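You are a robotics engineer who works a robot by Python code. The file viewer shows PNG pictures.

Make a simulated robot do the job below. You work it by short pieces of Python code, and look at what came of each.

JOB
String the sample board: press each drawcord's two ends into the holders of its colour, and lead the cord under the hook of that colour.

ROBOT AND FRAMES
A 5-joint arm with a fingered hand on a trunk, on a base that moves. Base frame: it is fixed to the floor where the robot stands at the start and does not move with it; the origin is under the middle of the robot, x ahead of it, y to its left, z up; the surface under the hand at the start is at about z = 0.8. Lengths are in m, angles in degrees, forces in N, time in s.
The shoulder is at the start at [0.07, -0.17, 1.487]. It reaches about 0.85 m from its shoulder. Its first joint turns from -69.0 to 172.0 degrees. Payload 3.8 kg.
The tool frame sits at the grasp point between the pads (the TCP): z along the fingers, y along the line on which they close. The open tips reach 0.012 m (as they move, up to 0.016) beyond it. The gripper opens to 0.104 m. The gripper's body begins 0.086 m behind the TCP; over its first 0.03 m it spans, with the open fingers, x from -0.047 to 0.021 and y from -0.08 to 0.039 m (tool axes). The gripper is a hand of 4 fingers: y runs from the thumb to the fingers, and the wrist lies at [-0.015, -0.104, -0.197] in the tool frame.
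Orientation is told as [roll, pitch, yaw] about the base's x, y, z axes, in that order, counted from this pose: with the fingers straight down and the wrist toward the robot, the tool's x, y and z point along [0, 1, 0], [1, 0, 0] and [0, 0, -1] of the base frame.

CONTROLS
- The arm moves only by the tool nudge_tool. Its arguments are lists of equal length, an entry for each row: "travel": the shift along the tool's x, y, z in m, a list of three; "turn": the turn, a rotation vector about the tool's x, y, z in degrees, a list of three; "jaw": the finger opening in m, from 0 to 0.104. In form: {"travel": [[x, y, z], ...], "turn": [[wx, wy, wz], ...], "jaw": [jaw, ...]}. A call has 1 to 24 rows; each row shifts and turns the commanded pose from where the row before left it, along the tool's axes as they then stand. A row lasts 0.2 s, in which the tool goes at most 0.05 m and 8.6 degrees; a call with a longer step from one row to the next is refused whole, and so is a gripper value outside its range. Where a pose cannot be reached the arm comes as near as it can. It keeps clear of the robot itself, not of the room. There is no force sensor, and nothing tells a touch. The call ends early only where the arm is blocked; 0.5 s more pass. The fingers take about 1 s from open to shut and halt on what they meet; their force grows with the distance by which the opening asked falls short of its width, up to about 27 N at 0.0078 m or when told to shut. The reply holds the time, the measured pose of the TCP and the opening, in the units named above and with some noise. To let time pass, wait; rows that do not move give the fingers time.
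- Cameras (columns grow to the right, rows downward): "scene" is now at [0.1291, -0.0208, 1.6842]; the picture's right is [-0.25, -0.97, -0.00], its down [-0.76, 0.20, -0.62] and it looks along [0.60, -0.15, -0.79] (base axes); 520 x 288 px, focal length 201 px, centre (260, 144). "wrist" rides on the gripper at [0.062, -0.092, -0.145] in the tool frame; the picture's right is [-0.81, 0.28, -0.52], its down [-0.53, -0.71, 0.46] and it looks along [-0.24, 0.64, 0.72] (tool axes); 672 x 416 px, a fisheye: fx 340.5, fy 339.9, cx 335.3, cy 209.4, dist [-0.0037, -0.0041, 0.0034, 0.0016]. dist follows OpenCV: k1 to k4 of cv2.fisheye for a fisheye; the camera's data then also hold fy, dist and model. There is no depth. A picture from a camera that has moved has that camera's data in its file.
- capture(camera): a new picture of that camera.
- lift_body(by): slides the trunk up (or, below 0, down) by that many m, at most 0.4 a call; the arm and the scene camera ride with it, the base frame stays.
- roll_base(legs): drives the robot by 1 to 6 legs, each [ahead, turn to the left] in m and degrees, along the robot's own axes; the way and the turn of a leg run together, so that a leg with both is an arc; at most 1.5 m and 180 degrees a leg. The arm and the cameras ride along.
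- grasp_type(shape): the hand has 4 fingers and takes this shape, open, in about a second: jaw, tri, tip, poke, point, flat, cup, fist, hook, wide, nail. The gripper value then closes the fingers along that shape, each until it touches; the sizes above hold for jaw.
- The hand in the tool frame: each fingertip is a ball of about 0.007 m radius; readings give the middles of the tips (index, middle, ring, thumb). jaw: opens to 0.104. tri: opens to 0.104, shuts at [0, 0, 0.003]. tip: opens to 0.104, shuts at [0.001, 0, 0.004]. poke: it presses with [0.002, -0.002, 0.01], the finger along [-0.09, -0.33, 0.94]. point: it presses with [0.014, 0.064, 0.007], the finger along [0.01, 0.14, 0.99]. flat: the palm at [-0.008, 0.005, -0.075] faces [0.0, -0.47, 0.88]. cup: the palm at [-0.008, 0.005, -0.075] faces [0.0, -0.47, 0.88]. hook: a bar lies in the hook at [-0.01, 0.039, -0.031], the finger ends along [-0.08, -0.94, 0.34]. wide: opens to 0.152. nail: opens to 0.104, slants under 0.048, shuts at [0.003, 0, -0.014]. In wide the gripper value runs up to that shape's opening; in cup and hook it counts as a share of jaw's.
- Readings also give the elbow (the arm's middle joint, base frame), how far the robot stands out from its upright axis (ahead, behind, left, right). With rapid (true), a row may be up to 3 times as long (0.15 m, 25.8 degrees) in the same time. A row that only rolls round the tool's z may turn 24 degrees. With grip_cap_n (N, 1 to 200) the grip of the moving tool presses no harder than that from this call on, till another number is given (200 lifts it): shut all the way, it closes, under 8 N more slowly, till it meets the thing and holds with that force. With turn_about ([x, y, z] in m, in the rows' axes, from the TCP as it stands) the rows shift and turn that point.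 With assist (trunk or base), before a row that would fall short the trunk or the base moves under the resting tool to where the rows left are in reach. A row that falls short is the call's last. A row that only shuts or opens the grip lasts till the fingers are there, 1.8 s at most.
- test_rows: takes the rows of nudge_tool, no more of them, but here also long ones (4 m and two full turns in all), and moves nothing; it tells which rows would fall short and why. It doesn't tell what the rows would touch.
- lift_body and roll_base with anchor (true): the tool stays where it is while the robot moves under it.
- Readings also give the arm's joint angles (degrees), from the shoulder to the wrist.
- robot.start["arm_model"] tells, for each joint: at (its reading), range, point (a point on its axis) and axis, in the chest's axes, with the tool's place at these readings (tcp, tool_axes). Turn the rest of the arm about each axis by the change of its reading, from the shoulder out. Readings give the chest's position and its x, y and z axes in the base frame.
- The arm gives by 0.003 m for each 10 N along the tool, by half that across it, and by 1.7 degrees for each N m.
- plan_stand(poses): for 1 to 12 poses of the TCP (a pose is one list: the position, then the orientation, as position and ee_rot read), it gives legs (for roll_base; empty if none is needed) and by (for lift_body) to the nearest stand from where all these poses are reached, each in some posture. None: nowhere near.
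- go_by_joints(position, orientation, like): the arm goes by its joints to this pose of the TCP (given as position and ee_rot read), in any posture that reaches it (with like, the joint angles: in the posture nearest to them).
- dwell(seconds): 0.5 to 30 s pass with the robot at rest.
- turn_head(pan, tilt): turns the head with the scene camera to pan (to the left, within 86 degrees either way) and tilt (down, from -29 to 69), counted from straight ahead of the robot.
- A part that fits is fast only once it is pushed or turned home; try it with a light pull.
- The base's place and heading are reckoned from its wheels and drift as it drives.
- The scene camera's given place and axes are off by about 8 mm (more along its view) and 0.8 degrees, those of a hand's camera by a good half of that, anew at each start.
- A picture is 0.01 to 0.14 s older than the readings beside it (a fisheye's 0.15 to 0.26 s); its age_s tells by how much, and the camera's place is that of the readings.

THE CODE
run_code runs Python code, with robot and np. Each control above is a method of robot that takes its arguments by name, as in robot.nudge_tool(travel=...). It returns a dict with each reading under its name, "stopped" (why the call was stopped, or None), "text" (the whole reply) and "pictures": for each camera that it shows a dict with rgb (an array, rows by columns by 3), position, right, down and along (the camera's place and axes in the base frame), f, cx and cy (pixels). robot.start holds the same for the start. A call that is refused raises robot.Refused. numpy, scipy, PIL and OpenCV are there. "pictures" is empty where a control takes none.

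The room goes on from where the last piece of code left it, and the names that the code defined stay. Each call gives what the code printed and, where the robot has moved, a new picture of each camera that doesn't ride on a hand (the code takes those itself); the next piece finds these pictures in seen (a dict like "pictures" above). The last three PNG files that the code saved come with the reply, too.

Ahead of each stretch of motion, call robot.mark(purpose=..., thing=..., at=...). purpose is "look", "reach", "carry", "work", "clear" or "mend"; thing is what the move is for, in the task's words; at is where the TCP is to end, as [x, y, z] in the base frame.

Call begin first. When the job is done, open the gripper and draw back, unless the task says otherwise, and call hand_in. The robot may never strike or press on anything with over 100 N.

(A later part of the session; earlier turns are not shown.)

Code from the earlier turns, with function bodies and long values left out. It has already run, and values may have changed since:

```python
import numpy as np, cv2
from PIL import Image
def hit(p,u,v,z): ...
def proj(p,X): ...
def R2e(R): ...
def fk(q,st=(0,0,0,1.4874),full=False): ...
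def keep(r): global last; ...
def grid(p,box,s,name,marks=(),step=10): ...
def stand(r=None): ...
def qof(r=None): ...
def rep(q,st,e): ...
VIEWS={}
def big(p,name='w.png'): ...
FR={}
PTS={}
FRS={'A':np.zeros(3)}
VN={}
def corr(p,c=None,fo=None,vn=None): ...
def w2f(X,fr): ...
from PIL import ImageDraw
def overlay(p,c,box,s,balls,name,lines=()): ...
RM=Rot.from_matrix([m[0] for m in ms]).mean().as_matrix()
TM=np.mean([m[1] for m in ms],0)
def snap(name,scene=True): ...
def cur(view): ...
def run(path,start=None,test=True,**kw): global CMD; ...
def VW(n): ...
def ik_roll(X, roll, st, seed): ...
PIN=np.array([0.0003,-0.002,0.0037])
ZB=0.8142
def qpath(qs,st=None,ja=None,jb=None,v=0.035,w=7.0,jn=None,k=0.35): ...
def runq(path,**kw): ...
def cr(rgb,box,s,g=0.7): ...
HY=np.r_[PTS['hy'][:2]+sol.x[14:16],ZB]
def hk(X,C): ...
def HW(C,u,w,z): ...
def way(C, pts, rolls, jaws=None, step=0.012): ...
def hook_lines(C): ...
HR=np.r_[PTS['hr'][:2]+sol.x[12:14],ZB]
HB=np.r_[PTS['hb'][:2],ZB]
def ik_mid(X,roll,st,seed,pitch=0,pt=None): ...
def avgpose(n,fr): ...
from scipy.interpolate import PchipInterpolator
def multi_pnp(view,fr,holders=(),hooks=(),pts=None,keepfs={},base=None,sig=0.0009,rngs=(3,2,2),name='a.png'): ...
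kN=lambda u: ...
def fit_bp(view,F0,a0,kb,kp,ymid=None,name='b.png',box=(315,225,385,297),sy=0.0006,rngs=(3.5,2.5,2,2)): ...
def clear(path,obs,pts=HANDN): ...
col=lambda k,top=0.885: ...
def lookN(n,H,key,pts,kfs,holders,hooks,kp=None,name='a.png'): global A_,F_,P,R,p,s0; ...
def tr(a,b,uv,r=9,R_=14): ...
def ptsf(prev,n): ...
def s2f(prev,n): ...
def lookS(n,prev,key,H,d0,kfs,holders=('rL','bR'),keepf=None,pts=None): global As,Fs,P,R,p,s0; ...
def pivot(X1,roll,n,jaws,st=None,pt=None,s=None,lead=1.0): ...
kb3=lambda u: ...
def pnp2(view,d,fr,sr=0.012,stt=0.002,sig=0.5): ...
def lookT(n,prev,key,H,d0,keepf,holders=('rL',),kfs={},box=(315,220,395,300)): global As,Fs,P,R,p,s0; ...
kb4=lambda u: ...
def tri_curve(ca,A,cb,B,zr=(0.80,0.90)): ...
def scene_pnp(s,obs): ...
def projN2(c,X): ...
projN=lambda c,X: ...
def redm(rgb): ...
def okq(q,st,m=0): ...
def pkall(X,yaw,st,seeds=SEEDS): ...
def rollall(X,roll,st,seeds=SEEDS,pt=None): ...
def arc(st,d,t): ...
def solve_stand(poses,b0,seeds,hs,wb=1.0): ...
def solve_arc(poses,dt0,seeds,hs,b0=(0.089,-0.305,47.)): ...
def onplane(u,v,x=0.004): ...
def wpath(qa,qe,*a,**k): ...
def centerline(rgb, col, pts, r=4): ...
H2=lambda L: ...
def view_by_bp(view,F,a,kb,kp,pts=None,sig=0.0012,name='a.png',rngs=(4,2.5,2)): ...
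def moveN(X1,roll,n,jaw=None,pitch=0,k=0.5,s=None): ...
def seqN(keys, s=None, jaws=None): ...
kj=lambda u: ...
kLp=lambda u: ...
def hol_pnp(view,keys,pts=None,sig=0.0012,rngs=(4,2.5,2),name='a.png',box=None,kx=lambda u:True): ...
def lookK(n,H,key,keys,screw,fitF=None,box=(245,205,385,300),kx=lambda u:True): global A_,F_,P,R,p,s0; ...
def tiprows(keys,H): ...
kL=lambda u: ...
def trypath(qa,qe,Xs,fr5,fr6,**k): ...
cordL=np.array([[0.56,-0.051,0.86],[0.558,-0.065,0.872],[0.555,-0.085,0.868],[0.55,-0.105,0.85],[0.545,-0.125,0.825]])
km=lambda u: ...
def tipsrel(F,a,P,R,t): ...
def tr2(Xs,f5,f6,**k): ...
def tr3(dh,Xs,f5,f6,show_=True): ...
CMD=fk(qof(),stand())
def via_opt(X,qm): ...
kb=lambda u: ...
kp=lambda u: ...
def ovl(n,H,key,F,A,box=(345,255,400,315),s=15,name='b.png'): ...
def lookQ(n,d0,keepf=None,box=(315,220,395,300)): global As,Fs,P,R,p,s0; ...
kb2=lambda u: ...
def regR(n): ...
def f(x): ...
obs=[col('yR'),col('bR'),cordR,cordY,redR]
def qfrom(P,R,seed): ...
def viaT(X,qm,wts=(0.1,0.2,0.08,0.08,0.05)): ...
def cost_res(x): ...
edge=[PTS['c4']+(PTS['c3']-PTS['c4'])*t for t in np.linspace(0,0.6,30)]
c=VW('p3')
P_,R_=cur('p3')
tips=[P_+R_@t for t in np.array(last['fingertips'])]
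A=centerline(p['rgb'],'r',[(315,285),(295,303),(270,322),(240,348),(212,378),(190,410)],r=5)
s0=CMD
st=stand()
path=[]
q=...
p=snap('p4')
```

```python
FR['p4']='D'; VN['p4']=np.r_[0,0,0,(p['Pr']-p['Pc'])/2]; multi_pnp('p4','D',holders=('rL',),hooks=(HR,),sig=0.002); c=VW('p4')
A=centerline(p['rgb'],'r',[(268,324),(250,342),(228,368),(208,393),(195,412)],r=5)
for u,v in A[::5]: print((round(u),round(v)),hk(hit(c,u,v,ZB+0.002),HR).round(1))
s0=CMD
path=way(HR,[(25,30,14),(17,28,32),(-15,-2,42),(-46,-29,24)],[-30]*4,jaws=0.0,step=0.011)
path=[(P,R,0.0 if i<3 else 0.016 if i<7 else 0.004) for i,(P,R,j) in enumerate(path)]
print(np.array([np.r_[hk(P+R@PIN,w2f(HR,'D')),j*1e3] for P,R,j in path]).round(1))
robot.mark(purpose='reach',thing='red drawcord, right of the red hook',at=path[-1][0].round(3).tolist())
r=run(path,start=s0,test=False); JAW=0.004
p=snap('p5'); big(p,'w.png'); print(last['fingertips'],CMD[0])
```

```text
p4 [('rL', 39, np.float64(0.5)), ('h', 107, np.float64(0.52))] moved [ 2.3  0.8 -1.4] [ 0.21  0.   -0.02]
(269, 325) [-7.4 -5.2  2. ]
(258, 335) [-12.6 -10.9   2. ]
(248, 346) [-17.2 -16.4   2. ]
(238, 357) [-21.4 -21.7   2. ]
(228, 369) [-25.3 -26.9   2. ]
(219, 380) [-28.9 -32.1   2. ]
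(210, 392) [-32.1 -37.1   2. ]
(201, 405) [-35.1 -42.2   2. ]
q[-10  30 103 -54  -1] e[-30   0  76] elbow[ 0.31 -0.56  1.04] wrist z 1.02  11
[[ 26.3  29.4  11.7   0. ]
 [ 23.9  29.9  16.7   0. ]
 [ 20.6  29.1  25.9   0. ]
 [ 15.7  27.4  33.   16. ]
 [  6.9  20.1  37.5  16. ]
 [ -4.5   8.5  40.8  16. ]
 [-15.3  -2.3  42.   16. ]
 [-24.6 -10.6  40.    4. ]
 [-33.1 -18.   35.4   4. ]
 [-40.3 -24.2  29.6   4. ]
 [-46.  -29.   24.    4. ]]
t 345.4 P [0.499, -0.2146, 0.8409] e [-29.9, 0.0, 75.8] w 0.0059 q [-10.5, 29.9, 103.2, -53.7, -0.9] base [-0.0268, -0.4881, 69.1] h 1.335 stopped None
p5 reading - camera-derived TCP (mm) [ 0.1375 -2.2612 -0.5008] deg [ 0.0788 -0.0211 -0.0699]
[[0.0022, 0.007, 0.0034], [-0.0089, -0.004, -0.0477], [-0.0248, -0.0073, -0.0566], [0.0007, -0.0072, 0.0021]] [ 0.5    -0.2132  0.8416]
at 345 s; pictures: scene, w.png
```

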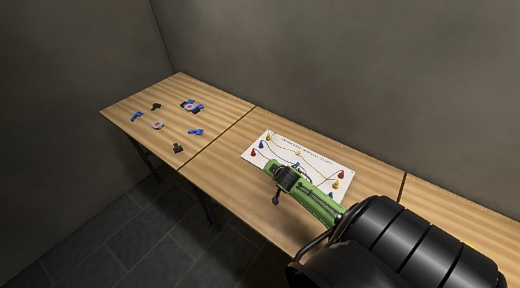

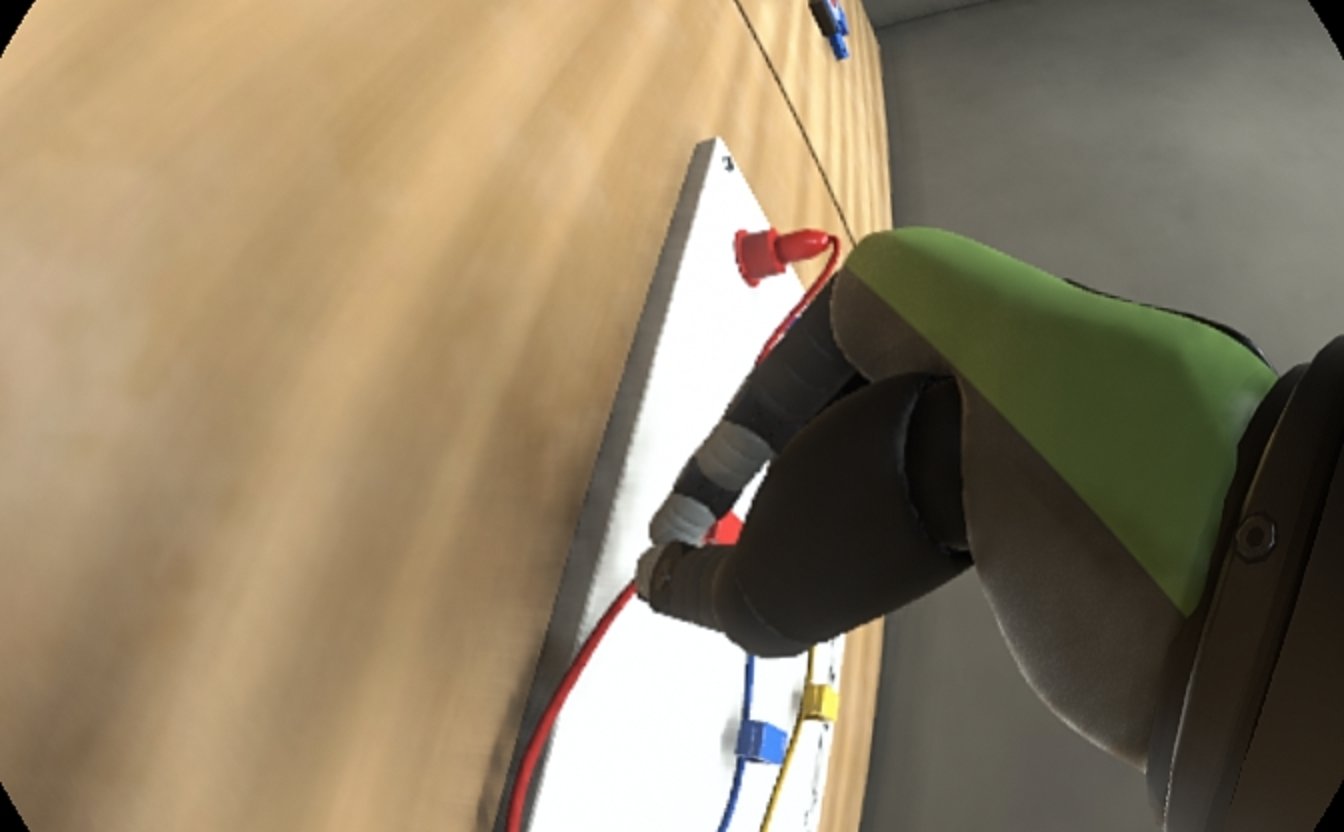

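```python
p=snap('p5'); avgpose('p5','D'); c=VW('p5'); print(proj(c,PTS['s4']))
grid(p,(340,60,430,160),9,'b.png',marks=[proj(c,PTS['c4']),proj(c,PTS['s4'])],step=5)
multi_pnp('p5','D',holders=('rL',),hooks=(HY,HB)); c=VW('p5'); P_,R_=cur('p5')
tips=[P_+R_@t for t in np.array(last['fingertips'])]
print('PIN',hk(P_+R_@PIN,w2f(HR,'D')),[hk(t,w2f(HR,'D')).round(1) for t in tips])
overlay(p,c,(225,220,440,416),5,[(None,tips[0],0.007,(0,255,0)),(None,tips[3],0.007,(255,255,0))],'a.png',lines=hook_lines(HR)+hook_lines(HB)+hook_lines(HY)+[(edge,(0,255,255))])
A=centerline(p['rgb'],'r',[(316,295),(301,316),(285,341),(271,366),(261,392),(257,412)],r=5)
for u,v in A[::4]: print((round(u),round(v)),hk(hit(c,u,v,ZB+0.002),HR).round(1))
```

```text
p5 reading - camera-derived TCP (mm) [ 0.1375 -2.2612 -0.5008] deg [ 0.0788 -0.0211 -0.0699]
[365.2097  82.2088]
p5 [('rL', 35, np.float64(0.92)), ('h', 38, np.float64(0.36)), ('h', 49, np.float64(0.58))] moved [ 2.3  0.4 -0.6] [ 0.14  0.01 -0.03]
PIN [-44.5504 -28.5324  23.1179] [array([-44.8, -19.4,  22.4]), array([-62.3, -27.7,  72.3]), array([-53.6, -32.5,  87.9]), array([-46.5, -33.5,  24.3])]
(315, 295) [-28.1 -31.6   2. ]
(308, 304) [-32.8 -39.4   2. ]
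(301, 314) [-36.8 -46.8   2. ]
(295, 324) [-40.1 -53.9   2. ]
(288, 334) [-43.  -60.7   2. ]
(282, 345) [-45.7 -67.2   2. ]
(276, 355) [-48.  -73.6   2. ]
(271, 366) [-49.8 -79.9   2. ]
(266, 377) [-51.3 -86.    2. ]
(262, 388) [-52.1 -92.2   2. ]
(259, 400) [-52.2 -98.3   2. ]
(257, 412) [ -51.5 -104.4    2. ]
at 345 s; pictures: b.png, a.png
```

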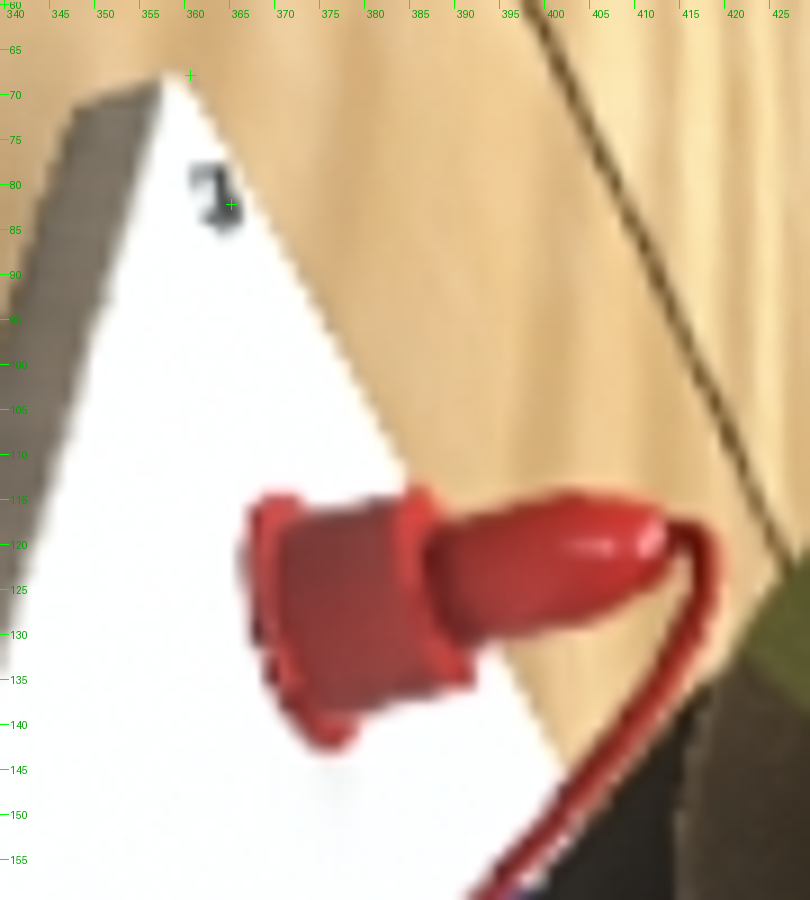

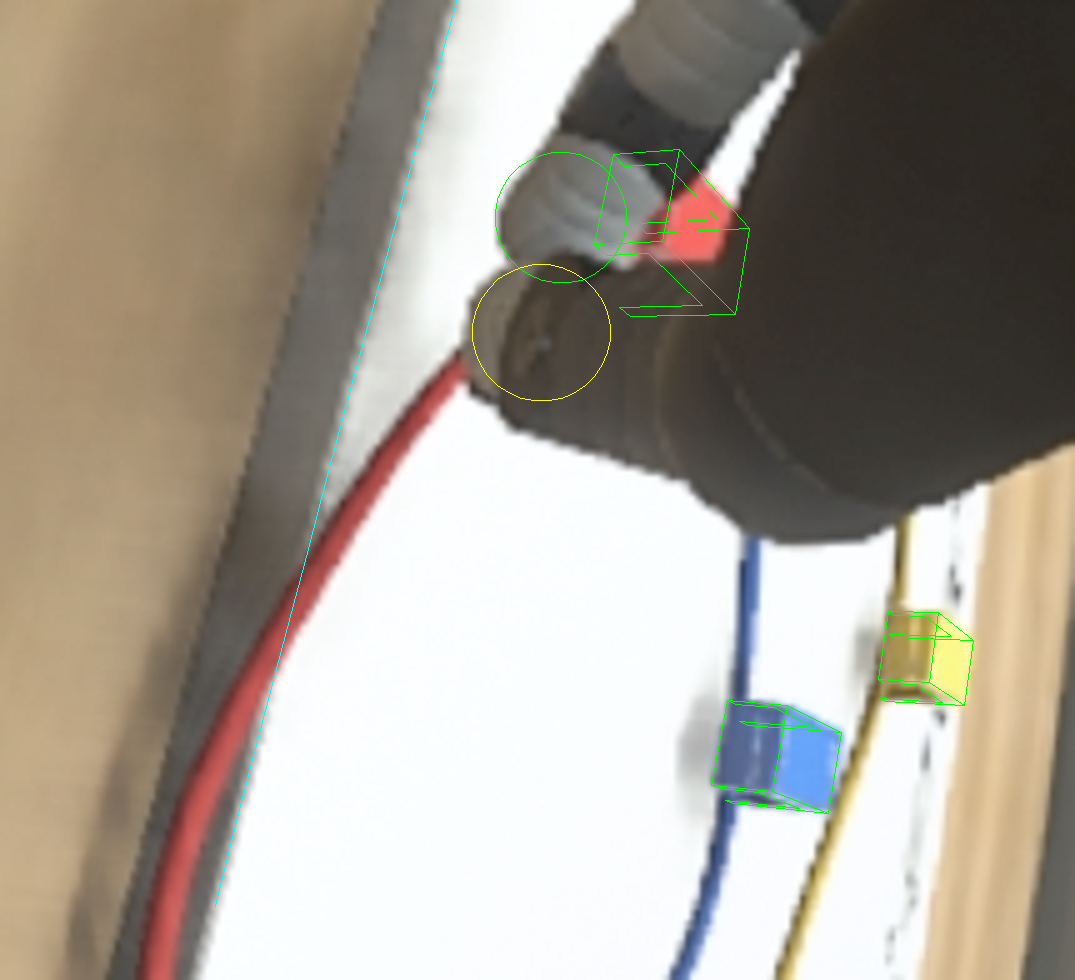

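```python
T=np.array(last['fingertips']); MIDP=(T[0]+T[3])/2; s0=cur('p5'); st=stand(); q=qof(); C0=w2f(HR,'D')
K=np.array([np.r_[hk(s0[0]+s0[1]@MIDP,C0),0.0],[-46,-28,14,-4],[-43,-29,8.2,-7],[-34,-29.5,7.8,-7.5],[-15,-29.5,7.8,-7.5],[4,-29,7.8,-7.5]])
sp=PchipInterpolator([0,2,4,6,9,13],K); path=[]
for i in range(1,14):
    x=sp(i if i<12 else [12.25,13][i-12]); q=ik_mid(HW(HR,*x[:3]),-30,st,q,x[3],pt=MIDP); path.append((*fk(q,st),JAW))
print(rep(q,st,0)); print(np.array([np.r_[hk(P+R@T[0],C0),hk(P+R@T[3],C0)] for P,R,j in path]).round(1))
robot.mark(purpose='work',thing='red drawcord under the red hook',at=path[-1][0].round(3).tolist())
r=run(path,start=s0,test=False)
p=snap('p6'); big(p,'w.png'); print(last['fingertips'],CMD[0])
```

```text
q[-11  35  93 -36   7] e[-30  -8  76] elbow[ 0.33 -0.58  1.06] wrist z 0.99 
[[-45.3 -20.2  17.5 -46.6 -34.4  18.9]
 [-45.5 -20.9  13.6 -46.5 -35.1  14.4]
 [-44.7 -21.4  10.1 -45.4 -35.7  10.5]
 [-42.8 -21.8   8.1 -43.2 -36.2   8.3]
 [-39.  -22.2   7.9 -39.5 -36.5   7.9]
 [-33.7 -22.3   7.8 -34.3 -36.7   7.8]
 [-27.6 -22.3   7.8 -28.4 -36.7   7.8]
 [-20.7 -22.3   7.8 -21.7 -36.7   7.8]
 [-14.4 -22.4   7.8 -15.6 -36.6   7.8]
 [ -9.  -22.3   7.8 -10.3 -36.6   7.8]
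 [ -3.9 -22.2   7.8  -5.4 -36.5   7.8]
 [  1.8 -22.    7.8   0.1 -36.3   7.8]
 [  4.9 -21.9   7.8   3.1 -36.1   7.8]]
t 348.3 P [0.5463, -0.2212, 0.8282] e [-29.9, -7.6, 75.8] w 0.0055 q [-12.1, 35.3, 93.9, -36.6, 6.8] base [-0.0268, -0.4881, 69.1] h 1.3354 stopped None
p6 reading - camera-derived TCP (mm) [-0.4361 -0.403   0.0031] deg [ 0.1028  0.0816 -0.183 ]
[[0.0012, 0.0088, 0.0042], [-0.009, -0.0041, -0.0468], [-0.0248, -0.0073, -0.0566], [-0.0004, -0.0102, 0.0033]] [ 0.5507 -0.2199  0.8251]
at 348 s; pictures: scene, w.png
```

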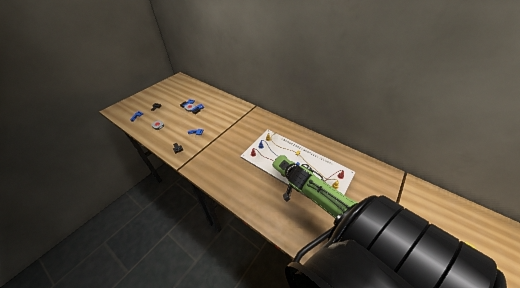

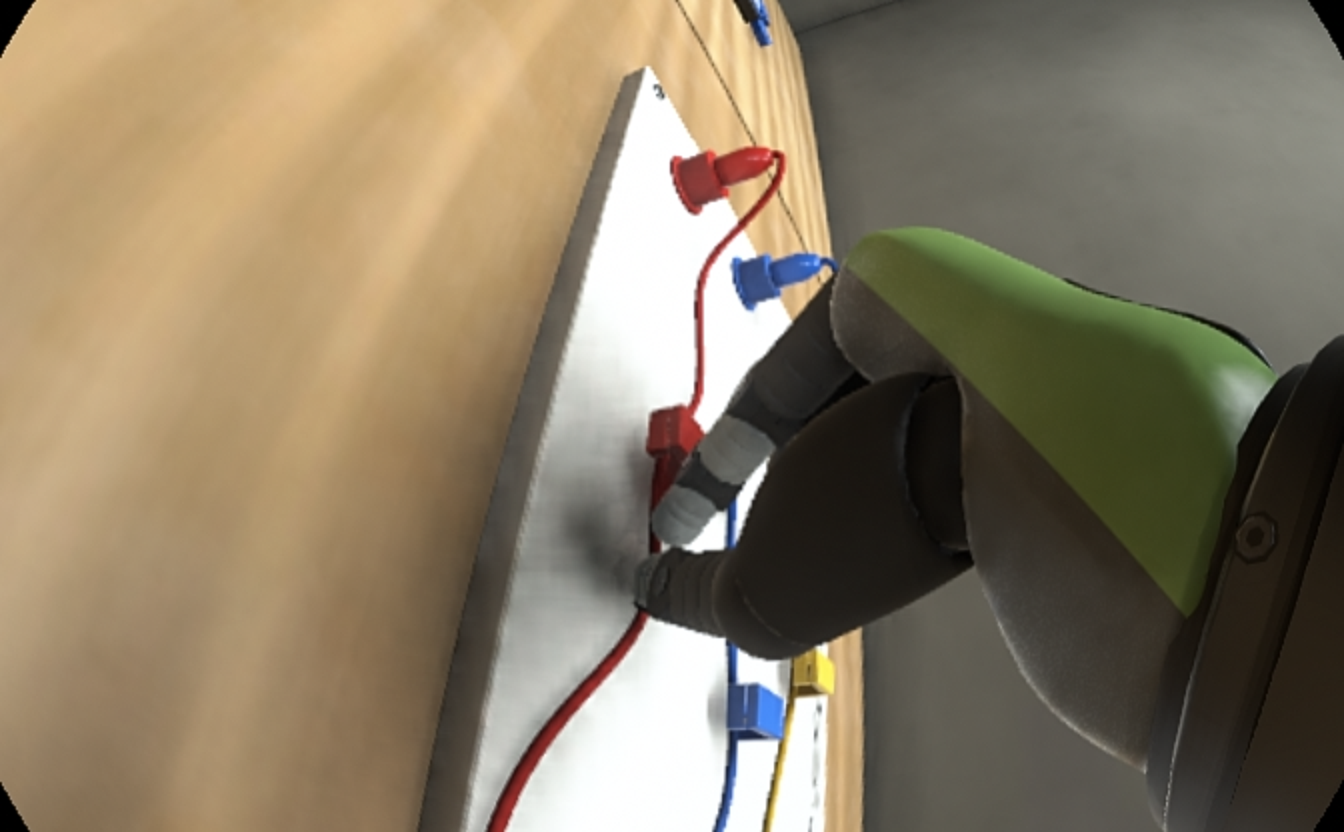

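```python
FR['p6']='D'; VN['p6']=np.r_[0,0,0,(p['Pr']-p['Pc'])/2]; multi_pnp('p6','D',holders=('rL','bL'),hooks=(HY,HB),sig=0.002); c=VW('p6'); P_,R_=cur('p6')
tips=[P_+R_@t for t in np.array(last['fingertips'])]
print([hk(t,C0).round(1) for t in tips])
overlay(p,c,(260,150,410,350),6,[(None,tips[0],0.007,(0,255,0)),(None,tips[3],0.007,(255,255,0))],'a.png',lines=hook_lines(HR)+hook_lines(HB))
Image.fromarray(cr(p['rgb'],(295,180,385,320),8,0.55)).save('b.png')
for u,v in [(349,175),(349.5,195),(347,205),(329,238),(327,260),(326,272),(321,310),(310,326),(290,347),(270,372),(255,398)]: print((u,v),hk(hit(c,u,v,ZB+0.002),HR).round(1))
```

```text
p6 [('rL', 34, np.float64(0.88)), ('bL', 29, np.float64(0.63)), ('h', 43, np.float64(0.31)), ('h', 58, np.float64(0.34))] moved [ 1.8  1.2 -2.1] [ 0.04 -0.01 -0.01]
[array([  4. , -20.3,   8.9]), array([-15.5, -36.7,  56.1]), array([ -7.7, -43.3,  71.9]), array([  1.9, -39.3,   8. ])]
(349, 175) [20.9 59.   2. ]
(349.5, 195) [24.1 42.8  2. ]
(347, 205) [21.7 32.3  2. ]
(329, 238) [ 3.9 -4.5  2. ]
(327, 260) [  4.5 -18.5   2. ]
(326, 272) [  4.9 -25.7   2. ]
(321, 310) [  4.3 -47.9   2. ]
(310, 326) [ -3.9 -59.2   2. ]
(290, 347) [-17.4 -73.5   2. ]
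(270, 372) [-28.3 -87.2   2. ]
(255, 398) [-34.7 -99.1   2. ]
at 348 s; pictures: a.png, b.png
```

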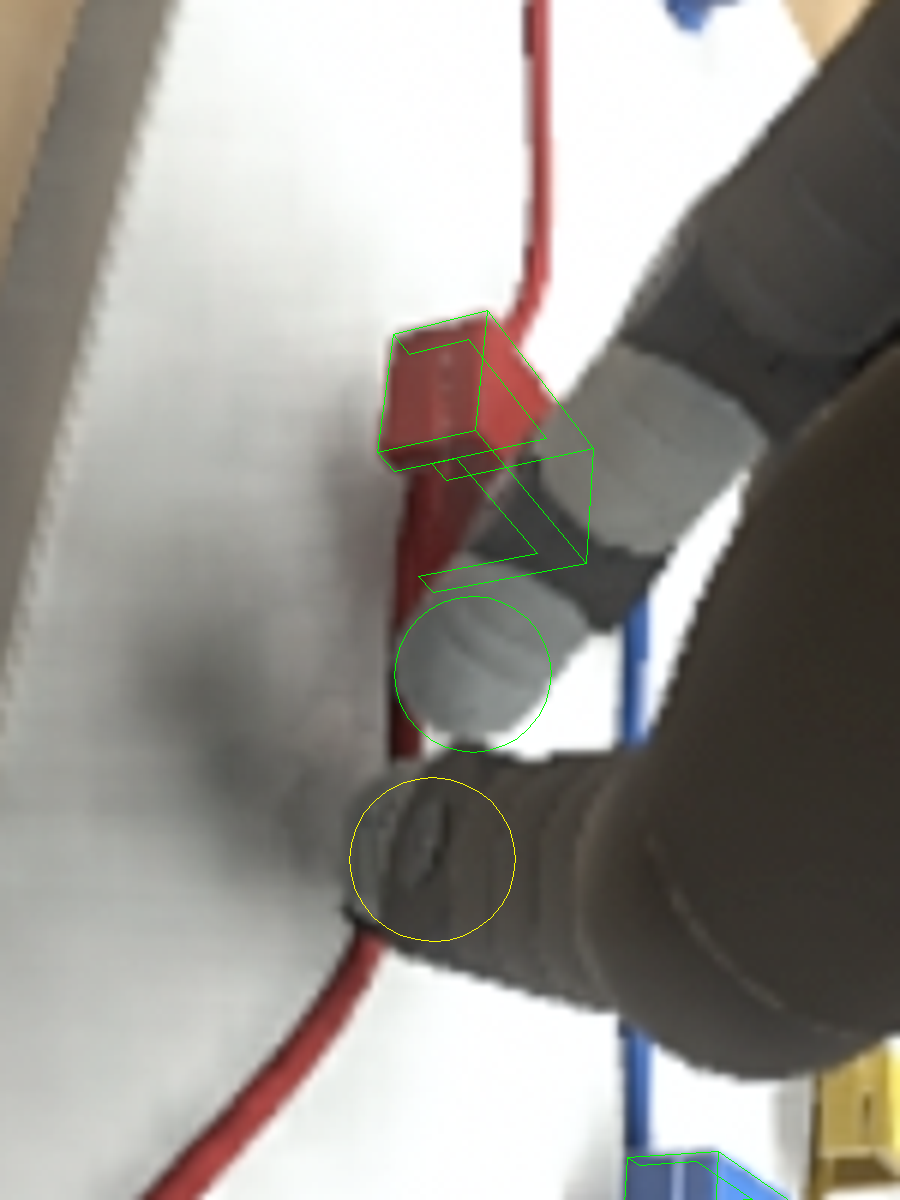

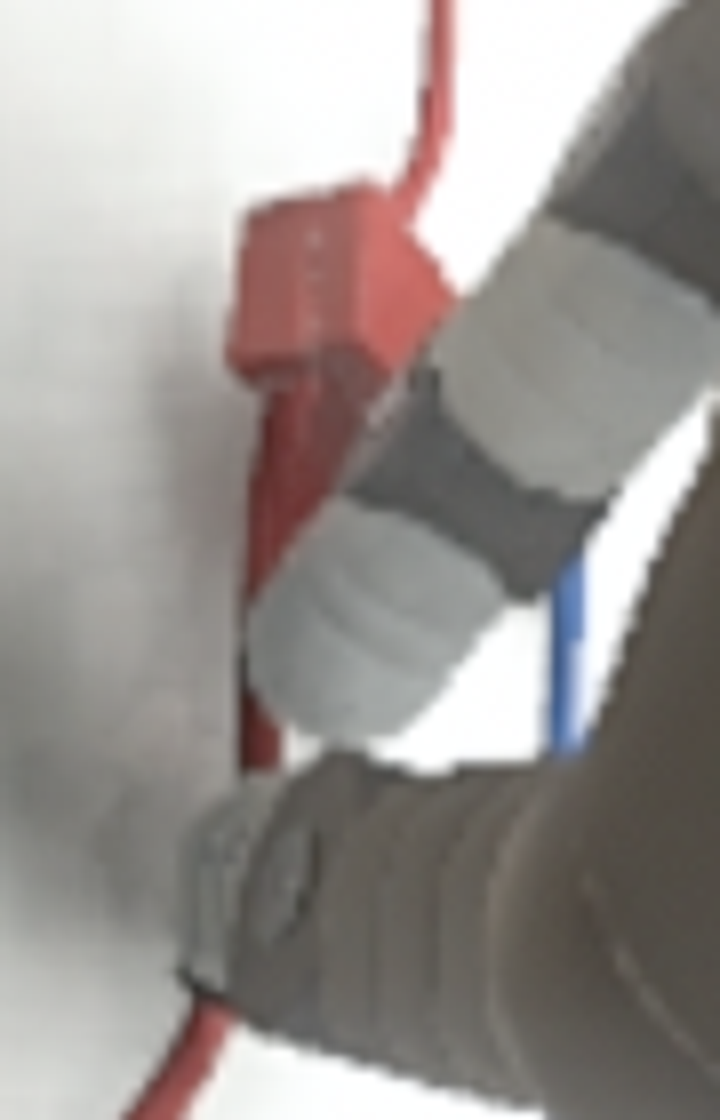

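```python
ims=[]
for n in ['p3','p4','p5','p6']:
    c=VW(n); uv=proj(c,PTS['rL']+[0,0,0.005]); b=(int(uv[0])-40,int(uv[1])-30,int(uv[0])+50,int(uv[1])+30)
    ims.append(cr(VIEWS[n]['rgb'],b,7,0.7))
Image.fromarray(np.vstack([np.hstack(ims[:2]),np.hstack(ims[2:])])).save('a.png')
```

```text
at 348 s; pictures: a.png
```

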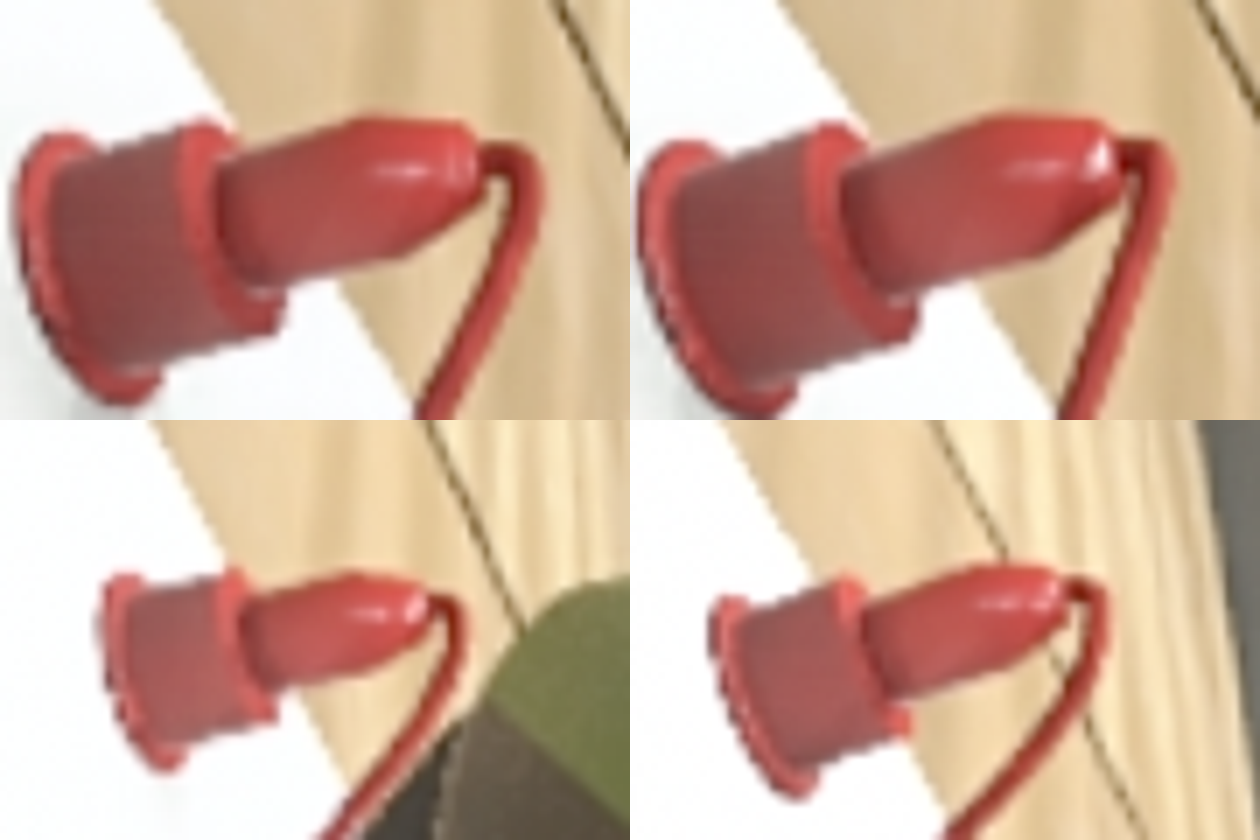

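```python
s0=CMD; st=stand(); q=qof()
K=np.array([np.r_[hk(s0[0]+s0[1]@MIDP,C0),-7.5,-30],[2.5,-29.5,14,-7.5,-30],[1,-33,30,-7,-30],[-8,-50,55,-5,-27],[-22,-72,72,-3,-22]])
sp=PchipInterpolator([0,2,4,6,8],K); path=[]
for i in range(1,9):
    x=sp(i); q=ik_mid(HW(HR,*x[:3]),x[4],st,q,x[3],pt=MIDP); path.append((*fk(q,st),0.004 if i<5 else 0.03))
print(rep(q,st,0))
robot.mark(purpose='clear',thing='red drawcord',at=path[-1][0].round(3).tolist())
r=run(path,start=s0,test=False); JAW=0.03
p=snap('p7'); big(p,'w.png')
```

```text
q[-13  40 112 -71  31] e[-22  -3  50] elbow[ 0.35 -0.59  1.08] wrist z 1.07 
Traceback (most recent call last):
  File "code330", line 8, in <module>
    r=run(path,start=s0,test=False); JAW=0.03
  File "code48", line 6, in run
    assert c[0]<0.0499 and c[1]<8.55, c
           ^^^^^^^^^^^^^^^^^^^^^^^^^
AssertionError: (np.float64(0.01706068983883169), np.float64(8.617579376447392))
at 348 s; pictures: none, as the robot has not moved
```

```python
def camat(P,R):
    c=dict(VIEWS['p6']); Rc=R@RM; c['position']=P+R@TM; c['right'],c['down'],c['along']=Rc.T; return corr(c,None,FRS['D'],None)
print(proj(camat(*cur('p6')),HR),proj(VW('p6'),HR))
for X,ro,pi in [((-10,-70,70),-30,-7.5),((-10,-110,80),-30,-7.5),((-40,-130,100),-30,-7.5),((-40,-130,100),-20,-10),((-60,-150,120),-30,-10),((-60,-150,120),-15,-15),((-100,-170,130),-15,-15)]:
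    try:
        q=ik_mid(HW(HR,*X),ro,st,qof(),pi,pt=MIDP); c=camat(*fk(q,st))
        print(X,rep(q,st,0),{k:proj(c,v).round().astype(int).tolist() for k,v in dict(HR=HR,HB=HB,HY=HY,rL=PTS['rL'],yL=PTS['yL'],bR=PTS['bR'],rR=PTS['rR']).items()})
    except AssertionError: print(X,'no')
```

```text
[323.4391 228.5058] [323.447  228.5033]
(-10, -70, 70) q[-25  50 110 -42  23] e[-30  -7  78] elbow[ 0.38 -0.64  1.13] wrist z 1.05  {'HR': [268, 208], 'HB': [298, 314], 'HY': [338, 309], 'rL': [314, 99], 'yL': [363, 178], 'bR': [214, 565], 'rR': [328, 535]}
(-10, -110, 80) no
(-40, -130, 100) no
(-40, -130, 100) no
(-60, -150, 120) no
(-60, -150, 120) no
(-100, -170, 130) no
at 348 s; pictures: none, as the robot has not moved
```

```python
s0=CMD; st=stand(); q=qof()
K=np.array([np.r_[hk(s0[0]+s0[1]@MIDP,C0),-7.5,-30],[2.5,-29.5,14,-7.5,-30],[0,-34,31,-7.5,-30],[-8,-46,52,-7.5,-30],[-18,-58,68,-7.5,-30]])
sp=PchipInterpolator([0,2,4,6,8],K); path=[]
for i in range(1,9):
    x=sp(i); q=ik_mid(HW(HR,*x[:3]),x[4],st,q,x[3],pt=MIDP); path.append((*fk(q,st),0.004 if i<5 else 0.04))
print(rep(q,st,0))
robot.mark(purpose='clear',thing='red drawcord',at=path[-1][0].round(3).tolist())
r=run(path,start=s0,test=False); JAW=0.04
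p=snap('p7'); big(p,'w.png')
```

```text
q[-22  46 110 -45  19] e[-30  -7  77] elbow[ 0.36 -0.62  1.1 ] wrist z 1.05 
t 351.0 P [0.5229, -0.2488, 0.8865] e [-29.7, -7.3, 76.3] w 0.039 q [-22.2, 46.2, 110.9, -45.8, 19.4] base [-0.0268, -0.4881, 69.1] h 1.3363 stopped None
p7 reading - camera-derived TCP (mm) [-2.222  -0.2138  0.1484] deg [-0.0085  0.0434 -0.046 ]
at 351 s; pictures: scene, w.png
```

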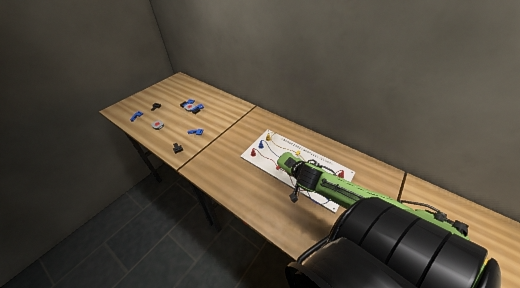

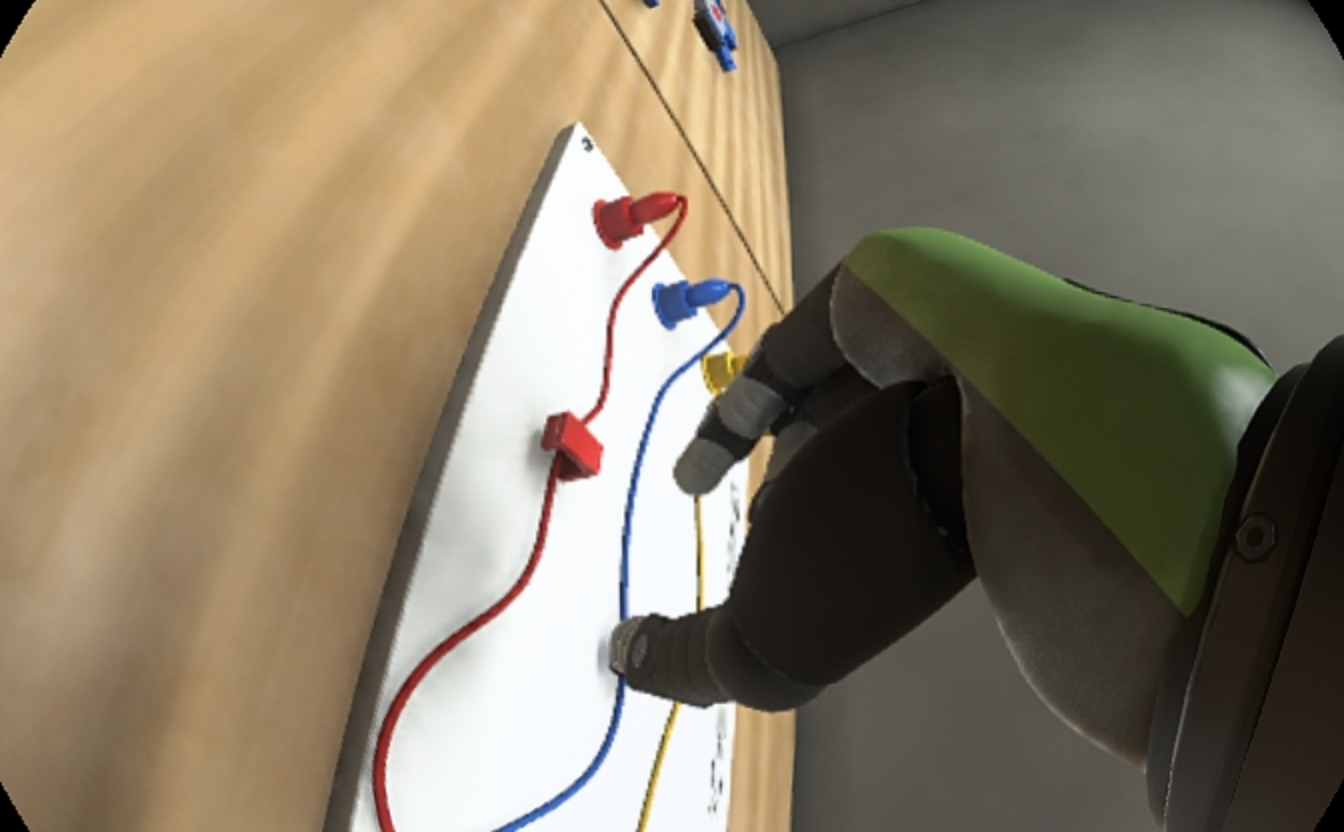

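```python
avgpose('p7','D'); multi_pnp('p7','D',holders=('rL','bL'),hooks=(HR,)); c=VW('p7')
for u,v in [(303,180),(302,200),(294,209),(277.5,232),(275,248),(270,272),(262,291)]: print((u,v),hk(hit(c,u,v,ZB+0.002),HR).round(1))
overlay(p,c,(250,180,330,270),10,[],'a.png',lines=hook_lines(HR))
st=stand(); cs=corr(VIEWS['p7s'],None,FRS['D'],VN['p0s'])
im=Image.fromarray(VIEWS['p7s']['rgb']).resize((1560,864),Image.BICUBIC); d=ImageDraw.Draw(im)
for q,cc in [(qof(),'red'),([-5,25,125,-45,19],'cyan'),([-5,15,120,-40,19],'yellow'),([-12,20,132,-40,19],'magenta'),([5,15,120,-40,19],'white')]:
    q=np.array(q,float); P,R,J=fk(q,st,True); print(cc,P.round(3),rep(q,st,0),'cam',(P+R@TM).round(2))
    d.line([tuple(proj(cs,X)*3) for X in [J[2],J[3],P]],fill=cc,width=3)
im.save('b.png')
```

```text
p7 [('rL', 28, np.float64(0.83)), ('bL', 28, np.float64(0.97)), ('h', 66, np.float64(0.42))] moved [-0.3  0.4 -0.4] [ 0.04  0.02 -0.06]
(303, 180) [21.5 62.9  2. ]
(302, 200) [25.7 43.   2. ]
(294, 209) [17.6 27.3  2. ]
(277.5, 232) [ 4.3 -3.9  2. ]
(275, 248) [  5.4 -17.3   2. ]
(270, 272) [  5.5 -37.    2. ]
(262, 291) [  1.6 -53.5   2. ]
red [ 0.526 -0.249  0.886] q[-22  46 111 -46  19] e[-30  -7  76] elbow[ 0.36 -0.63  1.11] wrist z 1.05  cam [ 0.38 -0.32  0.97]
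cyan [ 0.41  -0.078  1.041] q[ -5  25 125 -45  19] e[ -8 -39  72] elbow[ 0.29 -0.53  1.03] wrist z 1.13  cam [ 0.28 -0.2   1.09]
yellow [ 0.376 -0.056  1.007] q[ -5  15 120 -40  19] e[  4 -38  63] elbow[ 0.24 -0.51  1.01] wrist z 1.10  cam [ 0.25 -0.18  1.07]
magenta [ 0.352 -0.094  1.051] q[-12  20 132 -40  19] e[ -1 -43  71] elbow[ 0.25 -0.56  1.02] wrist z 1.12  cam [ 0.24 -0.23  1.09]
white [ 0.393 -0.01   1.095] q[  5  15 120 -40  19] e[  6 -48  62] elbow[ 0.26 -0.46  1.01] wrist z 1.15  cam [ 0.27 -0.14  1.13]
at 351 s; pictures: a.png, b.png
```

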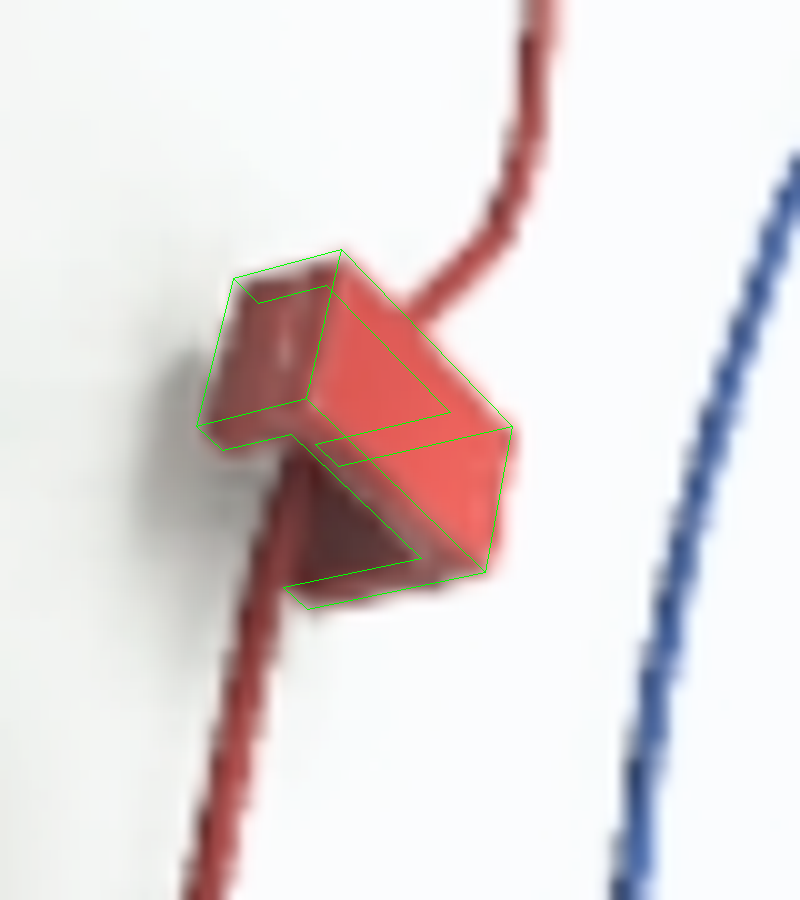

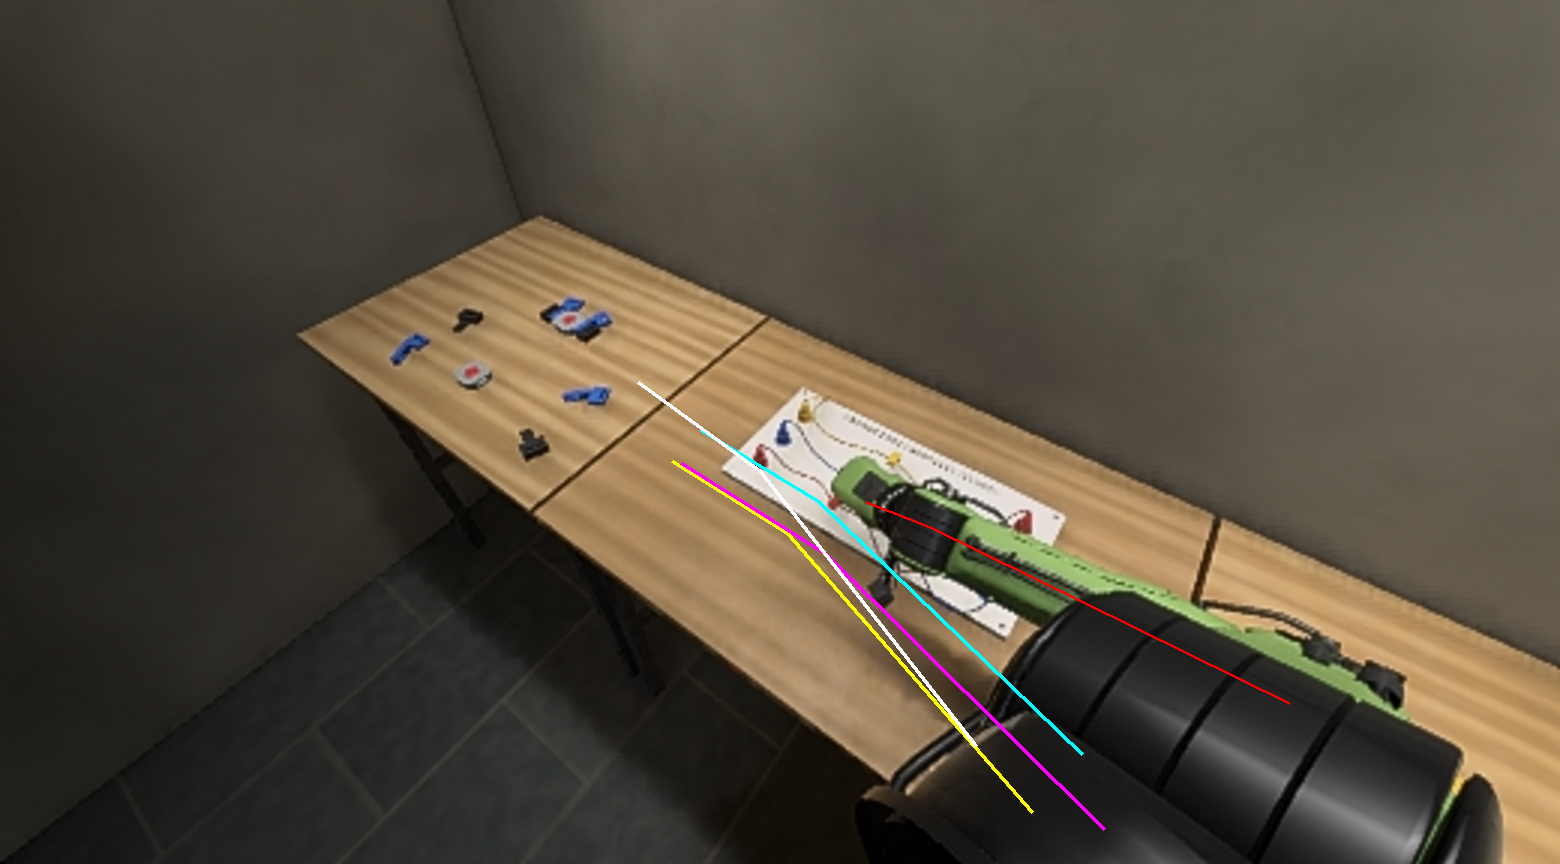

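```python
st=stand(); qa=qof(); qf=np.array([-20,19,127,-55,19.]); P,R,J=fk(qf,st,True); print(P,rep(qf,st,0),[ (proj(cs,X)*3).round() for X in [J[2],J[3],P]])
path=qpath([qa,qf],ja=0.04,jb=0.09,v=0.03,jn=4)
cl=(clear(path,obs+[col('rL'),cordL])*1e3).round(); print(np.c_[np.array([x[0] for x in path]),cl])
assert cl[:,0].min()>880
robot.mark(purpose='clear',thing='sample board',at=path[-1][0].round(3).tolist())
r=runq(path); JAW=0.09
p=snap('p8'); big(p,'w.png'); Image.fromarray(cr(VIEWS['p8s']['rgb'],(230,110,370,230),9,0.8)).save('s.png')
```

```text
[ 0.3486 -0.1799  0.9104] q[-20  19 127 -55  19] e[ -3 -16  65] elbow[ 0.23 -0.6   1.02] wrist z 1.07  [array([1161.,  894.]), array([846., 606.]), array([751., 570.])]
[[  0.5052  -0.2423   0.8835 893.     188.     154.     160.     179.     169.     174.     132.    ]
 [  0.4791  -0.2329   0.8818 892.     204.     165.     172.     201.     189.     177.     138.    ]
 [  0.4498  -0.2218   0.8826 892.     225.     182.     185.     228.     216.     185.     150.    ]
 [  0.4197  -0.2099   0.8866 896.     249.     203.     203.     251.     245.     197.     167.    ]
 [  0.3915  -0.1982   0.8934 903.     273.     225.     223.     275.     274.     210.     186.    ]
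 [  0.3671  -0.1879   0.902  912.     295.     246.     243.     297.     296.     224.     204.    ]
 [  0.3486  -0.1799   0.9104 920.     312.     262.     258.     314.     313.     236.     218.    ]]
t 353.7 P [0.3466, -0.1787, 0.9087] e [-3.0, -16.3, 64.9] w 0.0917 q [-19.9, 18.7, 126.6, -54.5, 18.5] base [-0.0268, -0.4881, 69.1] h 1.3363 stopped None
p8 reading - camera-derived TCP (mm) [ 0.4134 -0.5026 -1.1591] deg [ 0.0616 -0.0849 -0.0489]
at 354 s; pictures: scene, w.png, s.png
```

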